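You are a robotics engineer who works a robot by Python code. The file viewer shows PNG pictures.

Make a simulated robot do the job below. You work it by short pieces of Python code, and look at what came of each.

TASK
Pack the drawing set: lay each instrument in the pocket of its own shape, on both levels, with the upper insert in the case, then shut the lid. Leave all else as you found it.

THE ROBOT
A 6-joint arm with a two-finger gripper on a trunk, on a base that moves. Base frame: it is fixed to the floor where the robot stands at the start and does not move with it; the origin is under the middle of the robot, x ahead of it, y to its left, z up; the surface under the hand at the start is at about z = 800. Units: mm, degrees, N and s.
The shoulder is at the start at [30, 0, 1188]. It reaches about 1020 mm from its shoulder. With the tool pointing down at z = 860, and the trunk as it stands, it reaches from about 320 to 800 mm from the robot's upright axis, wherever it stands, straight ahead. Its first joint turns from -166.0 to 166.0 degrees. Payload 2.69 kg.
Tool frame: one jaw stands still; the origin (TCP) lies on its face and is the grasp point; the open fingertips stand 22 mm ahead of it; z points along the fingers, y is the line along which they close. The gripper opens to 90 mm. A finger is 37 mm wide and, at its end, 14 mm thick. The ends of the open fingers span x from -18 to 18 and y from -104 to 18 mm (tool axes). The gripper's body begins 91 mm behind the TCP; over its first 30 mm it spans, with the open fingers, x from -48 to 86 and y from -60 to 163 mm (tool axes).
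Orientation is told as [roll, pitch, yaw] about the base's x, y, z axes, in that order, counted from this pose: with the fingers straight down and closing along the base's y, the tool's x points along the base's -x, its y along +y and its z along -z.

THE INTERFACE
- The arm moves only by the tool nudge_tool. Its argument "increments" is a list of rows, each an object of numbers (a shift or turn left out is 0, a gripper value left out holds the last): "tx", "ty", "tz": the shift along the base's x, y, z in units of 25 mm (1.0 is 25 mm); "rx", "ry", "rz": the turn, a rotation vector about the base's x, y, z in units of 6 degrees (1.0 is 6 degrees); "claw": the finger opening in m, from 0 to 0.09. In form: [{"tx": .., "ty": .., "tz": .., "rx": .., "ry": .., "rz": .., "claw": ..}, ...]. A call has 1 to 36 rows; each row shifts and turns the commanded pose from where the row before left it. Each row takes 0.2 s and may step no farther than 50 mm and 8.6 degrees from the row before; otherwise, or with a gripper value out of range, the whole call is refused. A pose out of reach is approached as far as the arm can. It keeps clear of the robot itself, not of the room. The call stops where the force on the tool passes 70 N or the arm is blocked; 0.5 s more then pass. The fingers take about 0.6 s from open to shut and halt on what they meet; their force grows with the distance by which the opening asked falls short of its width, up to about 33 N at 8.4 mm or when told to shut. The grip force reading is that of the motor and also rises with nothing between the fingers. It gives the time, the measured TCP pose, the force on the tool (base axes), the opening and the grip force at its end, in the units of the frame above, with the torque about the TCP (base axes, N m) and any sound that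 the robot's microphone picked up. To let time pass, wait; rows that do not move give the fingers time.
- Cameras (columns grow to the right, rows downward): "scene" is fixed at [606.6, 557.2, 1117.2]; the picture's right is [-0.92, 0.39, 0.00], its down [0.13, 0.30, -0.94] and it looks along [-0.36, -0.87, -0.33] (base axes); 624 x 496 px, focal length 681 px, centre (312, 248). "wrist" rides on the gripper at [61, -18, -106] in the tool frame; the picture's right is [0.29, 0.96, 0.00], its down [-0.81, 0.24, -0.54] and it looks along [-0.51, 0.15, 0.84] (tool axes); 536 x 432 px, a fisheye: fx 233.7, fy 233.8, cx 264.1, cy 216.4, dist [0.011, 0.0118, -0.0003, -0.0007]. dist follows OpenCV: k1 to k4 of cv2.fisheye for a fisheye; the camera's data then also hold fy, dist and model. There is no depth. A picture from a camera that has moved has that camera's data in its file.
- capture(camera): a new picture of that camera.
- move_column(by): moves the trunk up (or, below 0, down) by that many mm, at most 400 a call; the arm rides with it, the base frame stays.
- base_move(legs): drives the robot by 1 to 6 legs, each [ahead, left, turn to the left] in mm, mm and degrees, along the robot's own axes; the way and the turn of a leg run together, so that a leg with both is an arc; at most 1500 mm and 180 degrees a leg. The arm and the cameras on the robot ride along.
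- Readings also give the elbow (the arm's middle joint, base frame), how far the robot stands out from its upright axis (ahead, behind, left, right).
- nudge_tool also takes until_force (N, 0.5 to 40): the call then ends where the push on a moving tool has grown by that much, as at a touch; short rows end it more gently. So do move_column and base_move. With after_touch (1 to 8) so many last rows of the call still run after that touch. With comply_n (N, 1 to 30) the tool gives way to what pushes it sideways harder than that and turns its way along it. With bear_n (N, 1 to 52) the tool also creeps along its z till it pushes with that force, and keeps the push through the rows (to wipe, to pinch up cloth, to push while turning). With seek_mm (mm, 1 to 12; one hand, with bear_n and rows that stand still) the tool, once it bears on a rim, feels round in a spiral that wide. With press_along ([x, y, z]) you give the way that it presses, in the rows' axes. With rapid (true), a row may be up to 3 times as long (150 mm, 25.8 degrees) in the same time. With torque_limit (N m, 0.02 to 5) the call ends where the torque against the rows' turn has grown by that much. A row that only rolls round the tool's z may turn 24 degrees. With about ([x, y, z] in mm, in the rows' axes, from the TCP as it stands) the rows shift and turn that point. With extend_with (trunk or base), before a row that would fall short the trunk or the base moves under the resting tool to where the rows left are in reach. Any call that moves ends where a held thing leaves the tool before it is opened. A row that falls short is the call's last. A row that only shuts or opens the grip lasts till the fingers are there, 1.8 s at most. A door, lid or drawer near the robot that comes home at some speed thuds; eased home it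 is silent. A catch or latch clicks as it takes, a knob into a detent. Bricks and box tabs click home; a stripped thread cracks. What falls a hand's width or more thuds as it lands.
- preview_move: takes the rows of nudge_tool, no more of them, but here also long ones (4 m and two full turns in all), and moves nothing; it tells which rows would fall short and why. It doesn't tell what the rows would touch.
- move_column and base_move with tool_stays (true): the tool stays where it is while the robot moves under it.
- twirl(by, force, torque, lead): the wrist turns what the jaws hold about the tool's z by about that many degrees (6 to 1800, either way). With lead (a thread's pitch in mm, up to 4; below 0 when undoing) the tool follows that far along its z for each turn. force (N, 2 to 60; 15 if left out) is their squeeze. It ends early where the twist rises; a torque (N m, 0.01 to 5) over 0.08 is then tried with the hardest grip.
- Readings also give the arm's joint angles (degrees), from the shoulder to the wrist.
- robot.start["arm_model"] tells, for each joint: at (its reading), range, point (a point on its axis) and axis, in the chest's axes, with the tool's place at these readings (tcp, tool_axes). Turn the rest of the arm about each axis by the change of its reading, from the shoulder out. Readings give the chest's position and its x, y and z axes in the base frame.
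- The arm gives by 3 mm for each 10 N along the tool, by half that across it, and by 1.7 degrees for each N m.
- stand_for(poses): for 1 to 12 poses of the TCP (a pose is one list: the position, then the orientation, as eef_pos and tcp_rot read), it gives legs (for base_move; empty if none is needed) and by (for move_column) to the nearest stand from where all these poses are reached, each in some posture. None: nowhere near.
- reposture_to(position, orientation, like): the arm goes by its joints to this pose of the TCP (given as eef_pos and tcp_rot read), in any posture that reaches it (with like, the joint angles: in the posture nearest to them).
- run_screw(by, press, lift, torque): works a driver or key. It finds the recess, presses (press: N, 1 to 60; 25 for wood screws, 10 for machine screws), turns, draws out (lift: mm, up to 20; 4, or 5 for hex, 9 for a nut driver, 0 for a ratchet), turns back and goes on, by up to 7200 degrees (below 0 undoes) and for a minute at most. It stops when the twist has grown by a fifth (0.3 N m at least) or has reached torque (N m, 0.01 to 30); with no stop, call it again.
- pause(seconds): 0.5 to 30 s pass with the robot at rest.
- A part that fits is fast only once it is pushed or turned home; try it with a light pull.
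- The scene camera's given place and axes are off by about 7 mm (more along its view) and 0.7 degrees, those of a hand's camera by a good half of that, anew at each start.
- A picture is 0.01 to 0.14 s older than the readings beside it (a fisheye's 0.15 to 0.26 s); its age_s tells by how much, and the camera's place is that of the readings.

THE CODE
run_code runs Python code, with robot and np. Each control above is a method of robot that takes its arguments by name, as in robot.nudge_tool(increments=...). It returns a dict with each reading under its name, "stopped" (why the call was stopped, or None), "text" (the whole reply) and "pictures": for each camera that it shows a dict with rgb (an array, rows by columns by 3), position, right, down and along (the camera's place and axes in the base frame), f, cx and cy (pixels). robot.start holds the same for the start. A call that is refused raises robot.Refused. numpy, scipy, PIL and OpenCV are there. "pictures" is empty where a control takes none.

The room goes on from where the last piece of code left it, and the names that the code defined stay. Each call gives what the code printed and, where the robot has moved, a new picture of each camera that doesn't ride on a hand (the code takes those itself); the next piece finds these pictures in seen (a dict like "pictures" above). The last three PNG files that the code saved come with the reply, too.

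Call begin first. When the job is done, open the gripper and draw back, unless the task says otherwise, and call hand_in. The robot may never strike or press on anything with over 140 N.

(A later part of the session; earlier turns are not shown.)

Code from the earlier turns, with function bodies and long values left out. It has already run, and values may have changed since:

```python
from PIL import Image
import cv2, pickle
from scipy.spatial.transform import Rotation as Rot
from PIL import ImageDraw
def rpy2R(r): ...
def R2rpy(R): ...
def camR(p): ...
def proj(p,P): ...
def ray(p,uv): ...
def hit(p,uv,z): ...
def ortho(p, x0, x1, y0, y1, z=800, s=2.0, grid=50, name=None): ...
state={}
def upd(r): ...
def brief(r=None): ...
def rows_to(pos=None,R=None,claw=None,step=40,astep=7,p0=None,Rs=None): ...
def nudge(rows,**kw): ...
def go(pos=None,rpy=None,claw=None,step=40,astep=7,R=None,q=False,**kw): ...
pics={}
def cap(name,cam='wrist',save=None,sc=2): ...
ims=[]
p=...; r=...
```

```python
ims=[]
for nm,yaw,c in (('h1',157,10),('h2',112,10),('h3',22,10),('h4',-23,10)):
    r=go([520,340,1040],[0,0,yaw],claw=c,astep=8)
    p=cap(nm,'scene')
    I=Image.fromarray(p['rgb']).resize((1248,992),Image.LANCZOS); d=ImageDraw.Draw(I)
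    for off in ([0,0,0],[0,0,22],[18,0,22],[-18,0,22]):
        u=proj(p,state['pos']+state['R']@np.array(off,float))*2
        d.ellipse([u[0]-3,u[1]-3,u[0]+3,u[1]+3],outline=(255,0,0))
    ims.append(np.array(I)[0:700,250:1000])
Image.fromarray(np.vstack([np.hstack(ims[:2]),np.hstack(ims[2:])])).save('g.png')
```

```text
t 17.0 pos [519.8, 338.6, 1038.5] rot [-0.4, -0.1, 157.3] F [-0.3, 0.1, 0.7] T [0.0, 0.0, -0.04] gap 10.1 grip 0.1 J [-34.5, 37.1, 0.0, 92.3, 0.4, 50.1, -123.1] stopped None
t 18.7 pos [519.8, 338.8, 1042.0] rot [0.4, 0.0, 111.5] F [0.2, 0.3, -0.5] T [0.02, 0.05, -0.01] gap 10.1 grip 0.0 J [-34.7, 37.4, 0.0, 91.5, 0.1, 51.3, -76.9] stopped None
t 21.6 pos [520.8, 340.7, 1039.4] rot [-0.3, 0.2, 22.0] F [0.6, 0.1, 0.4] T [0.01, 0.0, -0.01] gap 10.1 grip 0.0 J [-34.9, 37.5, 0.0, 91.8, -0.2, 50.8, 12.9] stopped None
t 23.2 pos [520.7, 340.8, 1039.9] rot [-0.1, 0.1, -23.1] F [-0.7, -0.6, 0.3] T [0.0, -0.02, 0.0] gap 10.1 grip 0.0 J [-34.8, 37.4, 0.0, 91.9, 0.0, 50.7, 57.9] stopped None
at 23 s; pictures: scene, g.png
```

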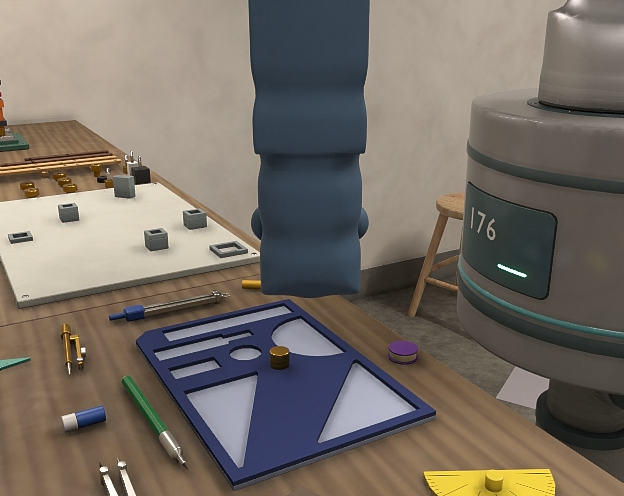

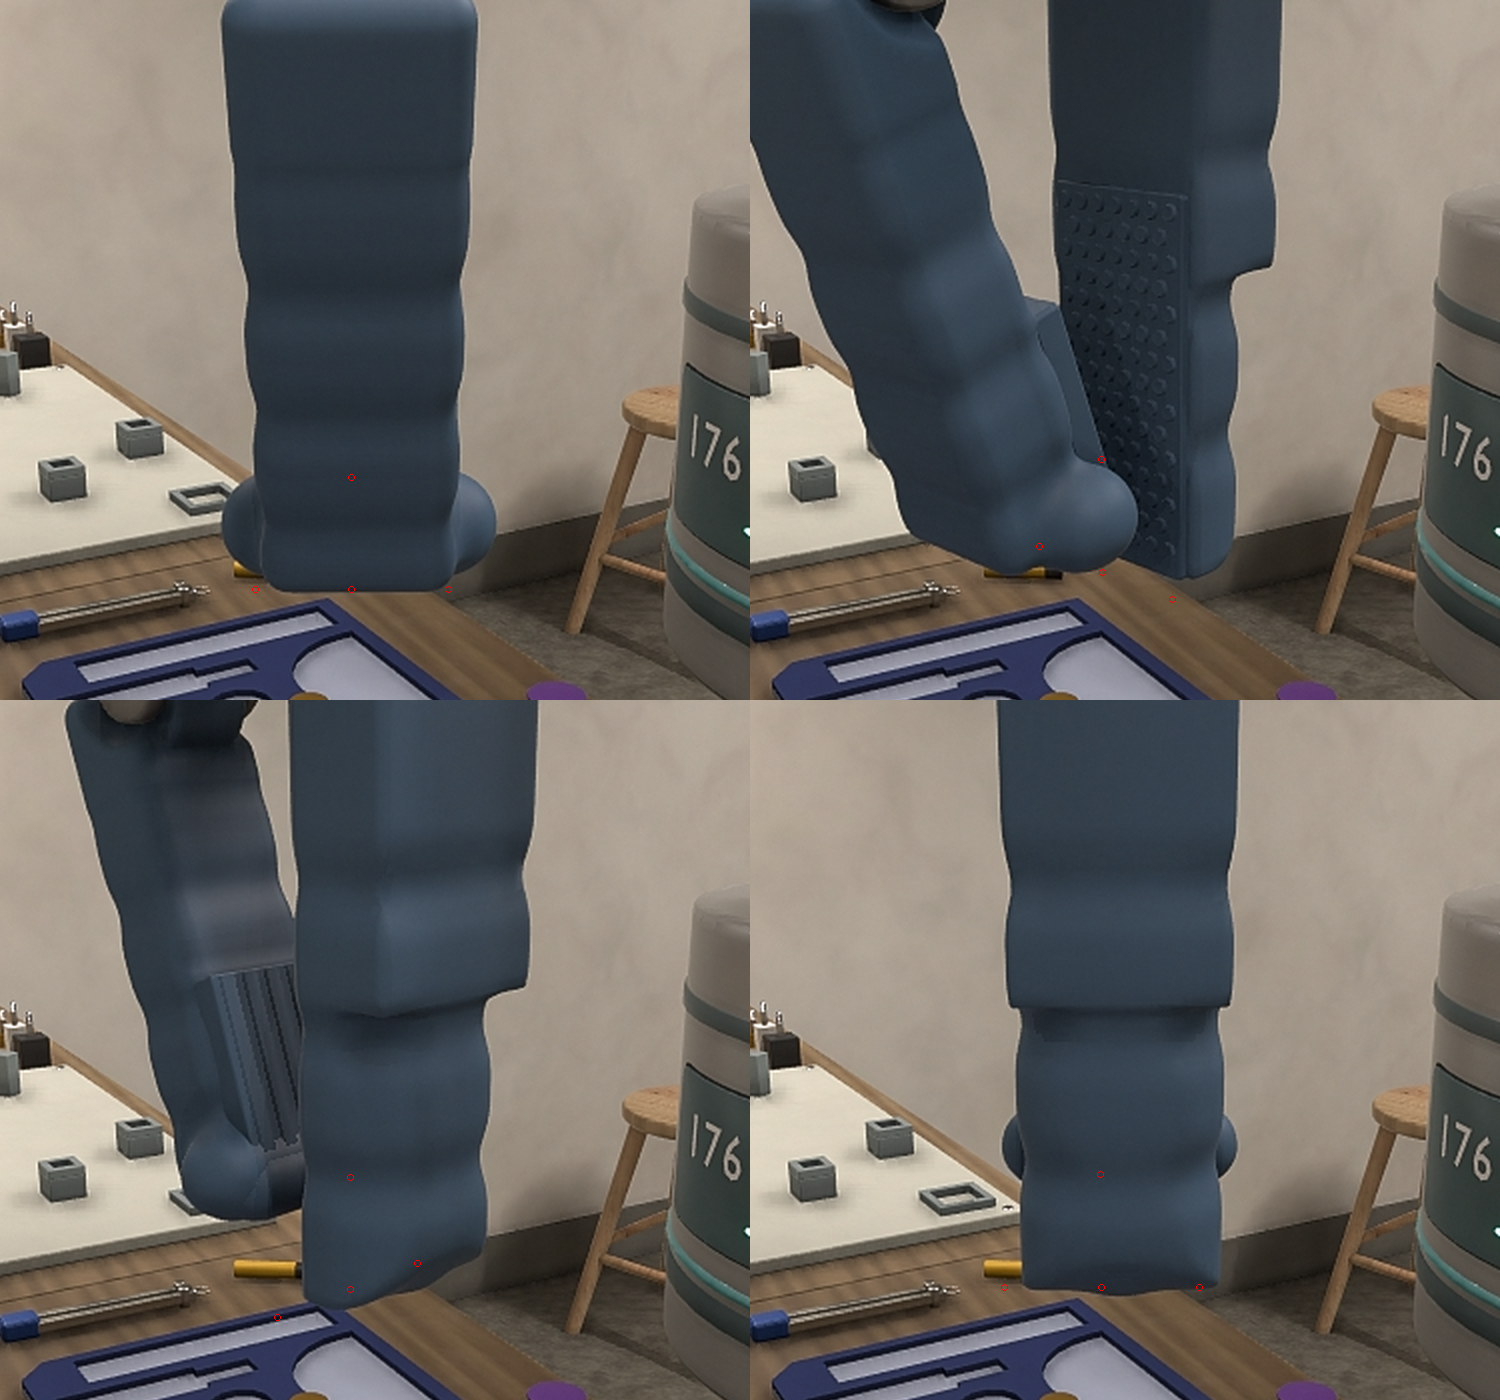

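```python
s=robot.start['pictures']['scene']
Rt=np.array([s['along'],s['right'],s['down']]).T
Rt=Rot.from_matrix(Rt).as_matrix()
P=s['position']+230*s['along']+35*s['down']+10*s['right']
r=go(P,R=Rt,claw=0)
ims=[]
def toolview(p,tcp,R,y0=-110,y1=40,z0=-115,z1=35,sc=5,x=0):
    ys=y0+(np.arange(int((y1-y0)*sc))+.5)/sc; zs=z0+(np.arange(int((z1-z0)*sc))+.5)/sc
    Z,Y=np.meshgrid(zs,ys,indexing='ij')
    W=np.stack([np.full_like(Y,x),Y,Z],-1)@R.T+tcp
    uv=proj(p,W).astype(np.float32)
    im=cv2.remap(p['rgb'],uv[...,0],uv[...,1],cv2.INTER_CUBIC)
    I=Image.fromarray(im); d=ImageDraw.Draw(I,'RGBA')
    for y in range(int(np.ceil(y0/10)*10),y1,10):
        d.line([((y-y0)*sc,0),((y-y0)*sc,I.height)],fill=(255,255,255,60)); d.text(((y-y0)*sc+2,2),str(y),fill=(255,255,0,255))
    for z in range(int(np.ceil(z0/10)*10),z1,10):
        d.line([(0,(z-z0)*sc),(I.width,(z-z0)*sc)],fill=(255,255,255,60)); d.text((2,(z-z0)*sc+2),str(z),fill=(255,255,0,255))
    return np.array(I)
for c in (0,10,20,30,45,60):
    r=nudge([dict(claw=c/1000),dict(),dict()]); brief()
    p=cap('k%d'%c,'scene')
    ims.append(toolview(p,p['tcp'],p['R'],-95,35,-100,35,4))
Image.fromarray(np.vstack([np.hstack(ims[:3]),np.hstack(ims[3:])])).save('g.png')
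```

```text
t 26.4 pos [516.8, 372.2, 1007.8] rot [0.3, -19.6, 67.4] F [0.6, -0.5, -0.8] T [0.02, 0.01, 0.07] gap 0.0 grip 25.3 J [-33.0, 35.8, 0.0, 103.9, 26.2, 26.3, -56.8] stopped None
t 27.1 pos [516.5, 372.3, 1007.5] rot [0.3, -19.5, 67.4] F [-0.4, -0.6, -0.9] T [0.0, 0.01, -0.01] gap 0.0 grip 25.4 J [-33.1, 35.8, 0.0, 103.9, 25.9, 26.2, -56.4] stopped None
t 28.3 pos [518.2, 371.5, 1007.3] rot [0.4, -19.6, 67.4] F [-0.7, -0.3, -0.1] T [-0.03, -0.02, -0.02] gap 10.1 grip 0.0 J [-33.1, 35.8, 0.0, 103.8, 25.7, 26.4, -56.1] stopped None
t 29.3 pos [518.3, 371.2, 1007.2] rot [0.3, -19.4, 67.4] F [0.5, 0.3, -0.7] T [-0.03, 0.0, -0.01] gap 19.8 grip 0.2 J [-33.1, 35.8, 0.0, 103.8, 25.5, 26.5, -56.0] stopped None
t 30.3 pos [518.5, 371.0, 1007.0] rot [0.3, -19.3, 67.4] F [0.6, -0.6, -0.3] T [-0.02, -0.03, 0.05] gap 30.1 grip 0.0 J [-33.1, 35.8, 0.0, 103.7, 25.4, 26.6, -55.9] stopped None
t 31.3 pos [518.3, 371.5, 1007.4] rot [0.4, -19.3, 67.4] F [0.2, 0.9, 1.1] T [0.0, -0.03, -0.02] gap 44.9 grip 0.1 J [-33.1, 35.8, 0.0, 103.6, 25.2, 26.7, -55.7] stopped None
t 32.3 pos [518.2, 371.4, 1006.8] rot [0.1, -19.4, 67.6] F [-0.6, 0.2, -0.4] T [-0.01, -0.01, 0.0] gap 60.1 grip 0.1 J [-33.2, 35.8, 0.0, 103.9, 25.4, 26.2, -56.0] stopped None
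at 32 s; pictures: scene, g.png
```

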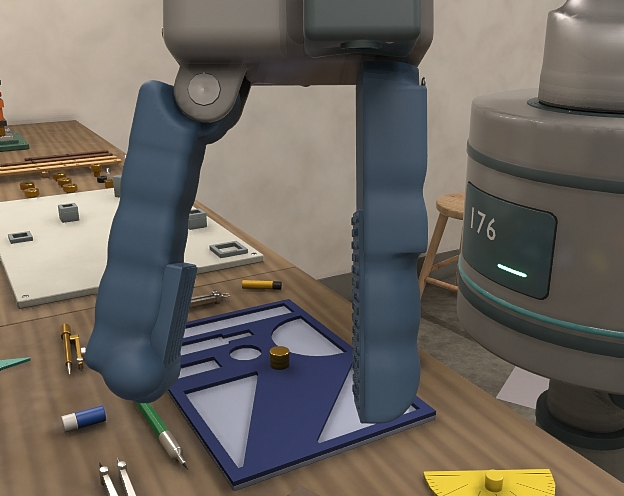

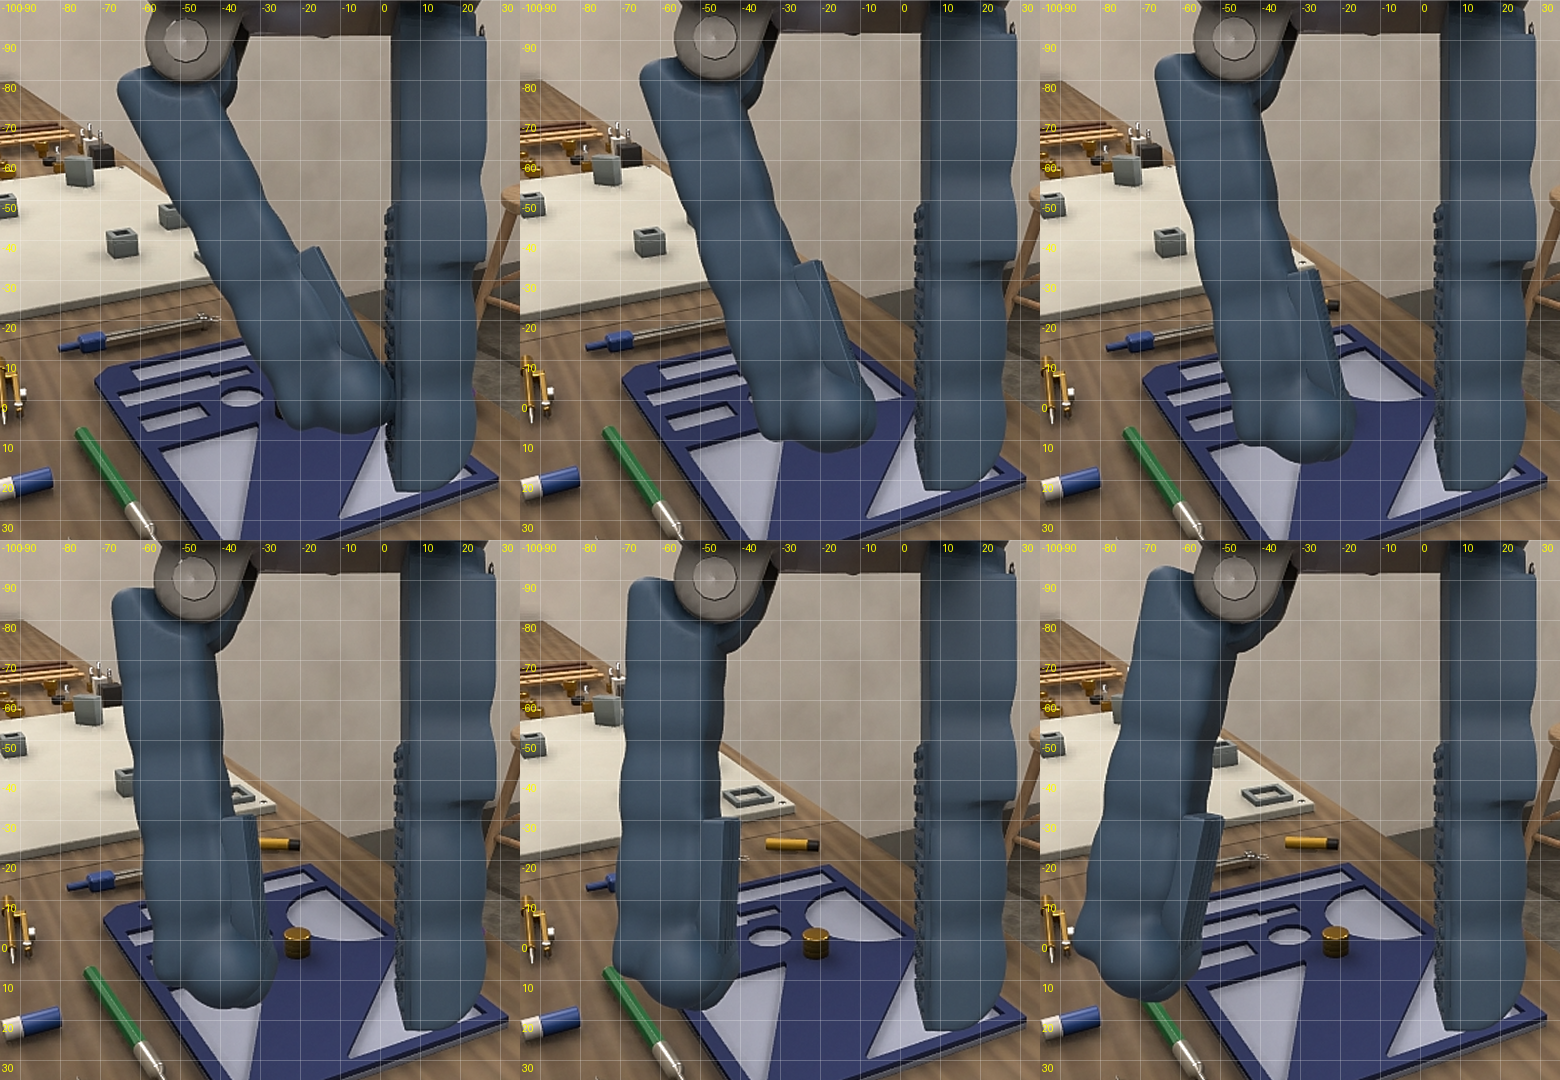

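```python
def shift(a,b,box):
    x0,y0,x1,y1=box
    A=cv2.cvtColor(a,cv2.COLOR_RGB2GRAY).astype(np.float32)[y0:y1,x0:x1]; B=cv2.cvtColor(b,cv2.COLOR_RGB2GRAY).astype(np.float32)[y0:y1,x0:x1]
    W=np.eye(2,3,dtype=np.float32)
    cc,W=cv2.findTransformECC(A,B,W,cv2.MOTION_TRANSLATION,(3,100,1e-5),None,3)
    return W[:,2],cc
for c in (0,10,20,30,45,60):
    p=pics['k%d'%c]
    print(c,shift(pics['k0']['rgb'],p['rgb'],(365,60,450,280)),proj(p,p['tcp']+p['R']@[0,0,-40]),p['tcp'])
Image.fromarray(np.hstack([toolview(pics[k],pics['k10']['tcp'],pics['k10']['R'],-45,35,-30,35,9) for k in('k10','k20')])).save('g.png')
```

```text
0 (array([-3.0201666e-12,  9.2824221e-12], dtype=float32), 1.0000000000023688) [346.48076625 235.55130454] [ 516.5  372.3 1007.5]
10 (array([ 1.2399421, -0.9873125], dtype=float32), 0.9892887206431675) [340.69167002 236.0426442 ] [ 518.2  371.5 1007.3]
20 (array([ 0.44730416, -0.49257863], dtype=float32), 0.9781462392059277) [340.26928394 236.09238213] [ 518.3  371.2 1007.2]
30 (array([-0.17793314, -0.20609158], dtype=float32), 0.9983810748027537) [339.48461721 236.55016027] [ 518.5  371.  1007. ]
45 (array([ 0.9783794, -1.0680753], dtype=float32), 0.9957020500350816) [340.45395083 235.78435666] [ 518.3  371.5 1007.4]
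60 (array([ 1.4544458 , -0.20887463], dtype=float32), 0.9724275649453784) [341.04618465 237.34932985] [ 518.2  371.4 1006.8]
at 32 s; pictures: g.png
```

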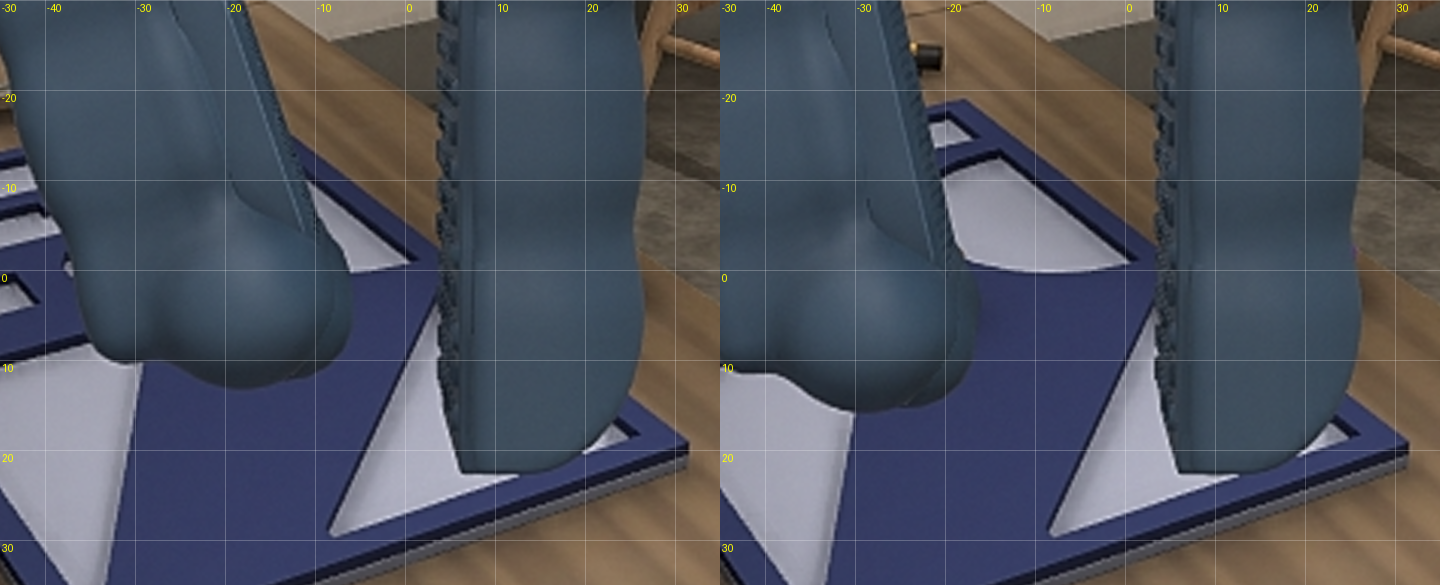

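```python
r=go([500,150,1020],[0,0,0],claw=90)
r=go([720,20,1000],[0,0,0])
p=cap('a4',save='w.png')
ortho(p,500,950,-250,300,800,2,name='o.png');
```

```text
t 35.1 pos [496.8, 152.9, 1020.6] rot [0.3, -0.1, 0.0] F [-0.2, 0.2, 0.6] T [-0.04, 0.04, 0.03] gap 90.0 grip 0.2 J [-17.8, 27.7, 0.0, 113.8, 0.5, 38.2, 17.6] stopped None
t 37.6 pos [722.7, 16.8, 1000.2] rot [-0.1, 0.1, -0.1] F [0.2, -0.7, 0.8] T [-0.01, 0.02, -0.01] gap 90.0 grip 0.0 J [-1.3, 53.0, 0.0, 68.2, -0.3, 58.7, 1.5] stopped None
at 38 s; pictures: scene, w.png, o.png
```

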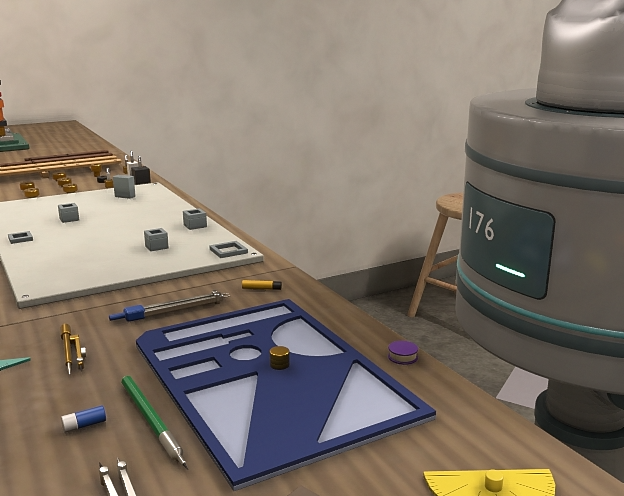

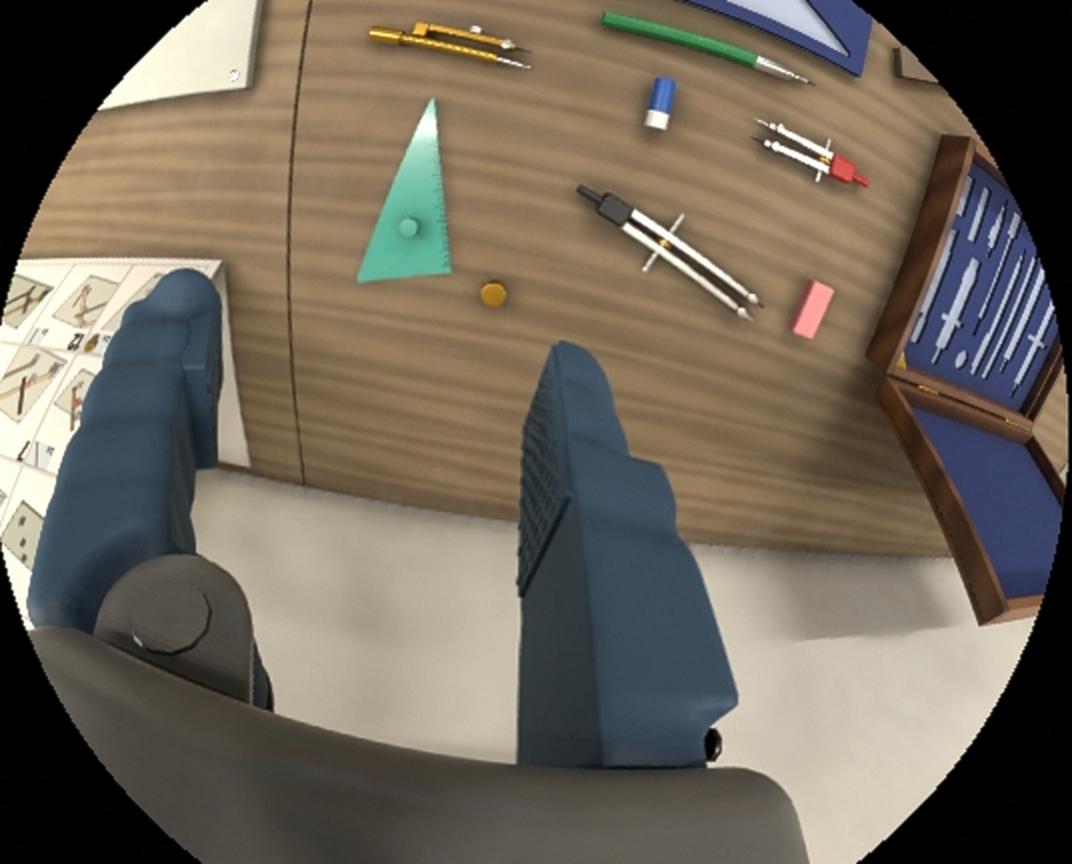

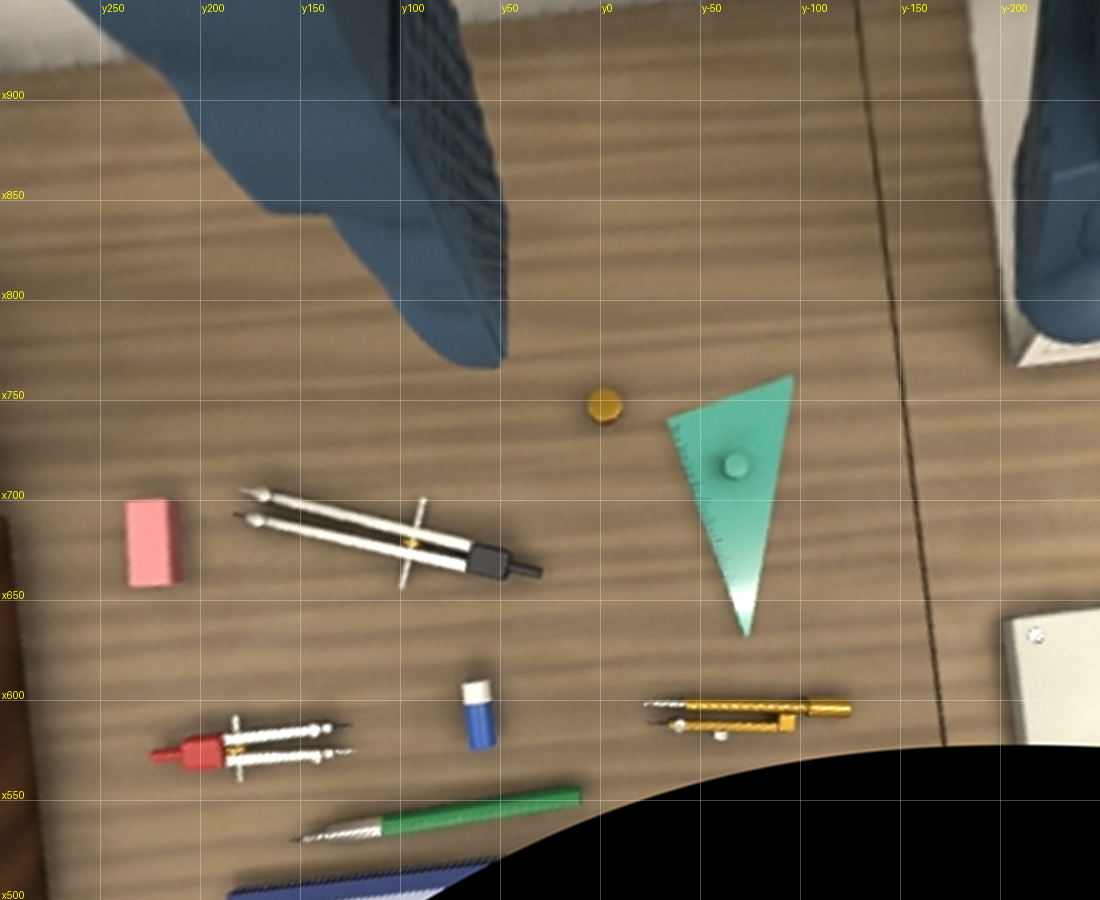

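```python
r=go([480,0,1040],[0,0,0])
r=upd(robot.base_move(legs=[[-30,220,0]])); print(r['text'])
p=cap('a5',save='w.png')
```

```text
t 39.5 pos [477.8, -0.6, 1037.5] rot [-0.2, -0.2, 0.0] F [0.4, 0.2, 0.2] T [-0.04, 0.01, -0.01] gap 90.0 grip 0.1 J [-0.1, 21.5, 0.0, 121.1, -0.3, 37.2, 0.4] stopped None
t: 41.2
eef_pos: [448.1, 224.7, 1037.7]
tcp_rot: [-0.2, 0.1, -0.1]
ft_force: [0.5, -0.9, 0.4]
torque: [0.03, -0.03, 0.01]
finger_gap: 90.0
grasp_force: 0.0
joint angles: [0.0, 21.6, 0.0, 120.9, -0.4, 37.5, 0.4]
elbow: [184.7, 228.9, 1552.1]
trunk travel left (down, up): [-257.0, 283.0]
robot x, y, heading: [-28.6, 224.0, -0.3]
stands out: [541.0, 270.0, 270.0, 270.0]
chest position: [-27.8, 226.0, 1187.3]
chest axes: [[1.0, -0.0003, -0.0025], [0.0003, 1.0, 0.0009], [0.0025, -0.0009, 1.0]]
at 41 s; pictures: scene, w.png
```

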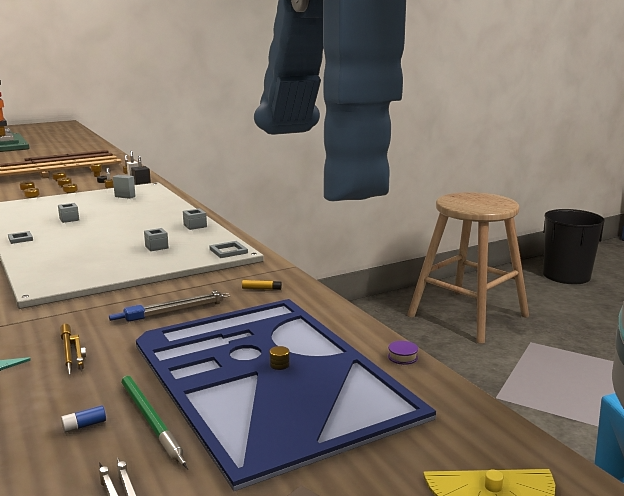

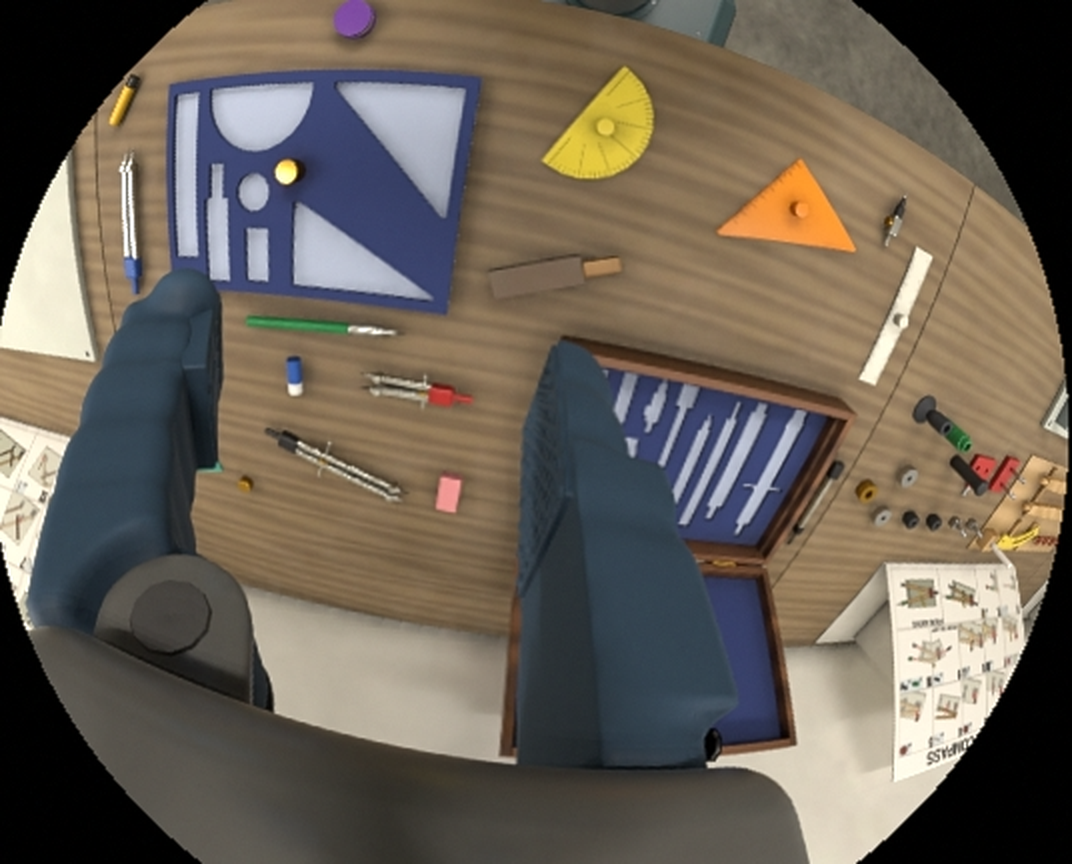

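```python
def tri(obs):
    A=np.zeros((3,3)); b=np.zeros(3); L=[]
    for p,uv in obs:
        d=ray(p,uv); o=np.array(p['position'],float); M=np.eye(3)-np.outer(d,d); A+=M; b+=M@o; L.append((M,o))
    X=np.linalg.solve(A,b)
    return X,[round(float(np.linalg.norm(M@(X-o))),1) for M,o in L]
h=lambda u,v:np.array([u,v])/2-0.25
print(tri([(pics['a1'],h(755,765)),(pics['a2'],h(443,752)),(pics['a5'],h(503,755)),(pics['a4'],h(982,623))]))
print(tri([(pics['a1'],h(942,720)),(pics['a2'],h(783,748)),(pics['a5'],h(795,743))]))
print(tri([(pics['a1'],h(816,396)),(pics['a2'],h(510,284)),(pics['a4'],h(972,138))]))
print(tri([(pics['a1'],h(990,452)),(pics['a2'],h(845,374)),(pics['a5'],h(856,414))]))
r=go([560,120,1020],[0,0,60])
r=go([760,120,960],[0,0,90])
p=cap('a6',save='w.png')
ortho(p,550,950,-50,750,800,1.5,name='o.png');
```

```text
(array([ 760.55255037,  297.61136843, 1016.25260535]), [0.6, 1.2, 1.7, 2.5])
(array([ 713.50658306,  562.92344171, 1022.76163753]), [0.4, 1.0, 1.0])
(array([496.5989165 , 268.54649317, 825.12954762]), [10.8, 2.3, 10.7])
(array([467.48445353, 535.41360772, 838.76415285]), [0.6, 1.1, 0.5])
t 44.2 pos [557.9, 120.7, 1020.0] rot [-0.2, -0.2, 59.9] F [0.7, 0.7, 0.4] T [0.03, -0.03, 0.04] gap 90.0 grip 0.0 J [10.7, 35.6, 0.0, 98.9, 0.1, 45.2, -70.7] stopped None
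t 45.9 pos [760.1, 123.7, 959.9] rot [0.5, 0.0, 90.4] F [0.0, -0.7, -1.0] T [0.03, 0.03, -0.02] gap 90.0 grip 0.0 J [7.7, 71.0, 0.0, 37.4, 0.0, 71.9, -98.1] stopped None
at 46 s; pictures: scene, w.png, o.png
```

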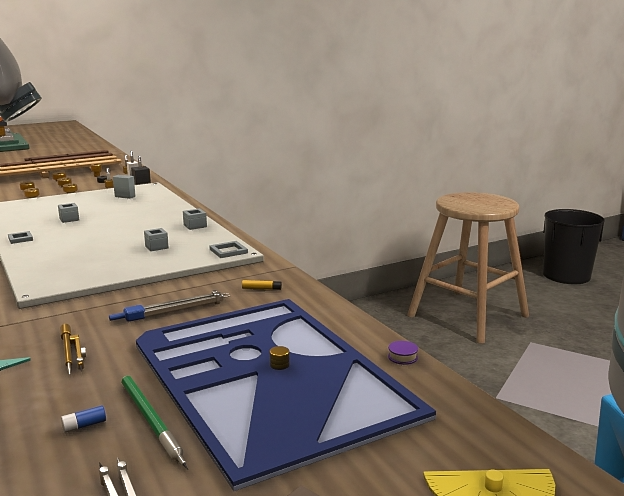

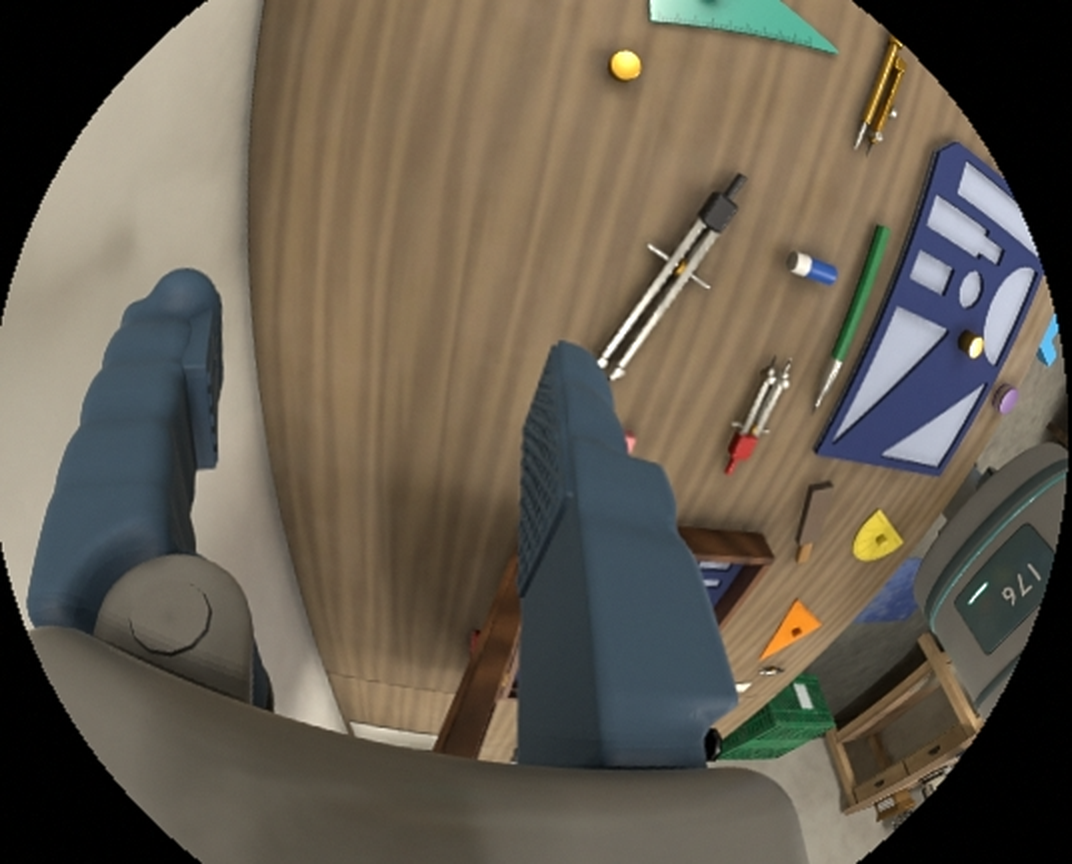

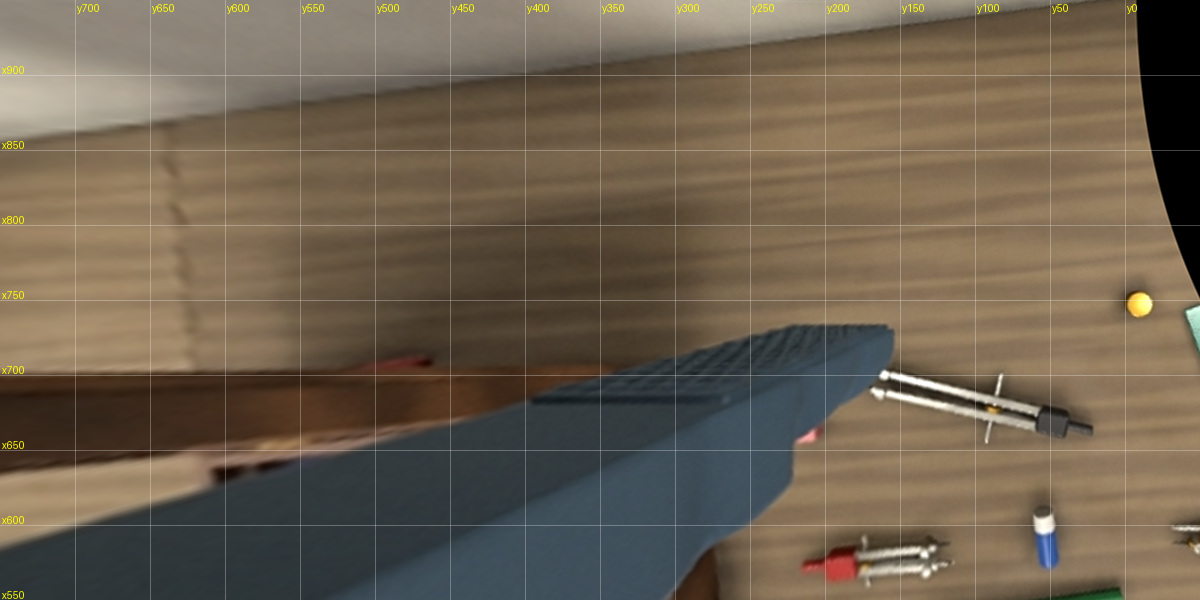

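```python
r=nudge([dict(claw=0.0)])
Rt=Rot.from_euler('y',-20,degrees=True).as_matrix()@rpy2R([0,0,90])
print(robot.preview_move(increments=rows_to([835,190,880],Rt))['text'])
r=go([835,190,880],R=Rt,step=25)
p=cap('a7',save='w.png')
ortho(p,620,900,250,650,805,3,name='o.png');
```

```text
every row is in reach
t 49.8 pos [838.8, 186.4, 880.8] rot [-20.1, -0.1, 89.9] F [-0.6, -0.3, -0.8] T [0.0, -0.01, -0.01] gap 0.0 grip 23.7 J [2.9, 76.0, 0.0, 41.8, 1.6, 41.9, -93.7] stopped None
at 50 s; pictures: scene, w.png, o.png
```

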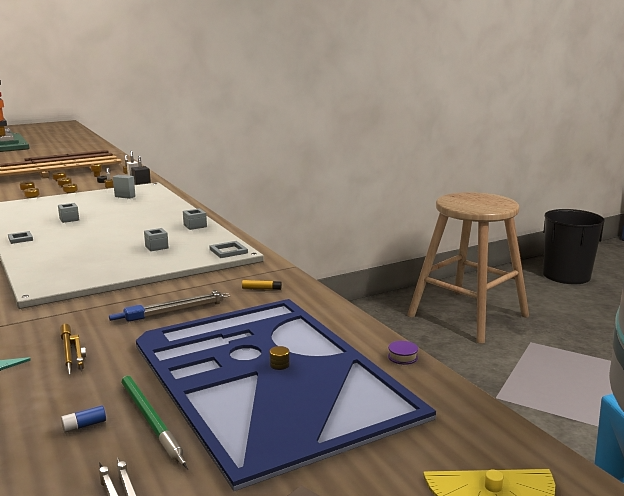

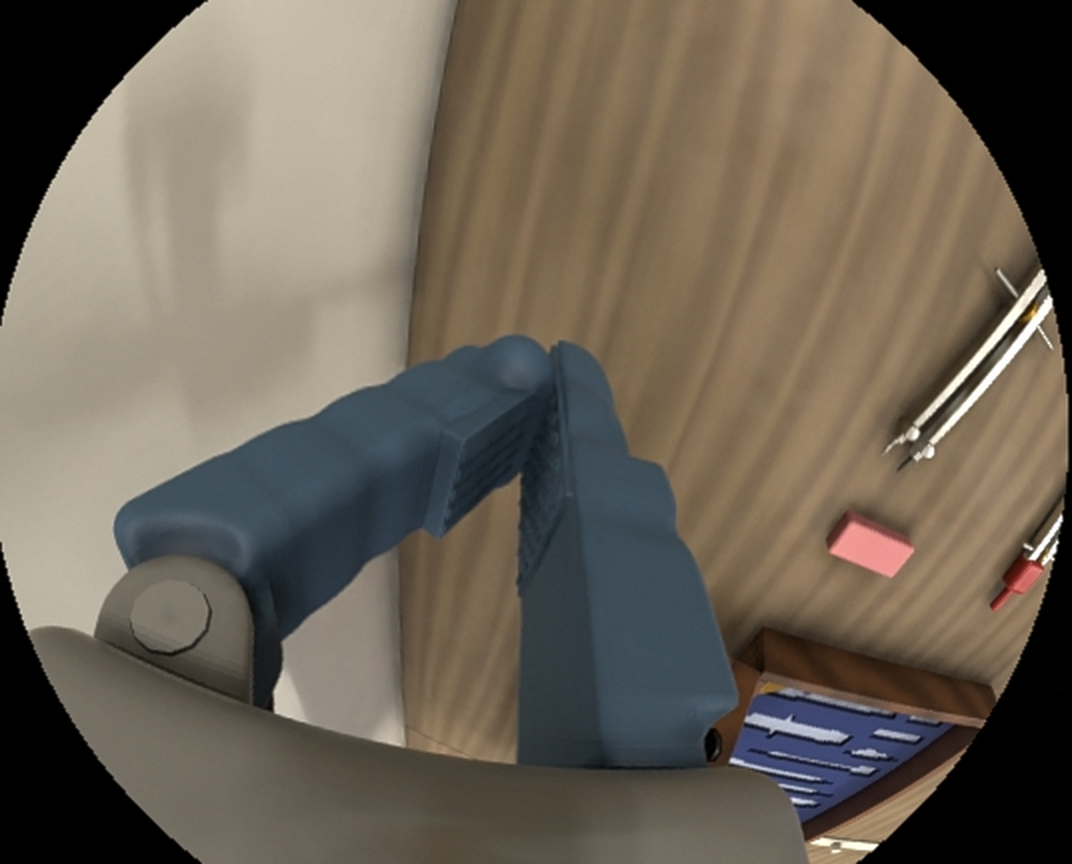

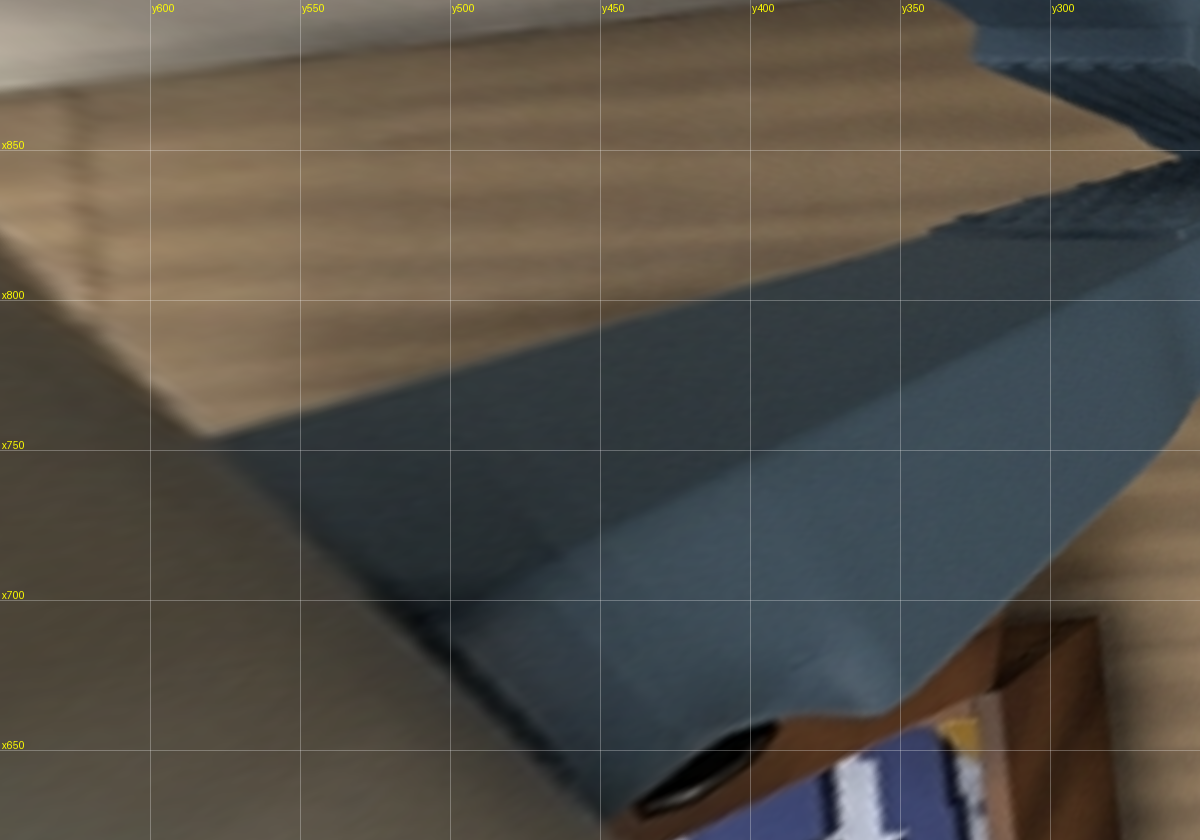

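```python
Rt=Rot.from_euler('y',-15,degrees=True).as_matrix()@rpy2R([0,0,130])
r=go([815,170,890],R=Rt,step=25,claw=55)
p=cap('a8',save='w.png')
ortho(p,620,900,250,650,805,3,name='o.png');
```

```text
t 51.7 pos [813.0, 170.9, 889.5] rot [-11.4, 9.6, 128.7] F [-0.2, 0.2, -0.2] T [0.04, 0.01, 0.02] gap 54.4 grip 0.0 J [4.1, 73.5, 0.0, 44.7, 1.3, 46.7, -134.6] stopped None
at 52 s; pictures: scene, w.png, o.png
```

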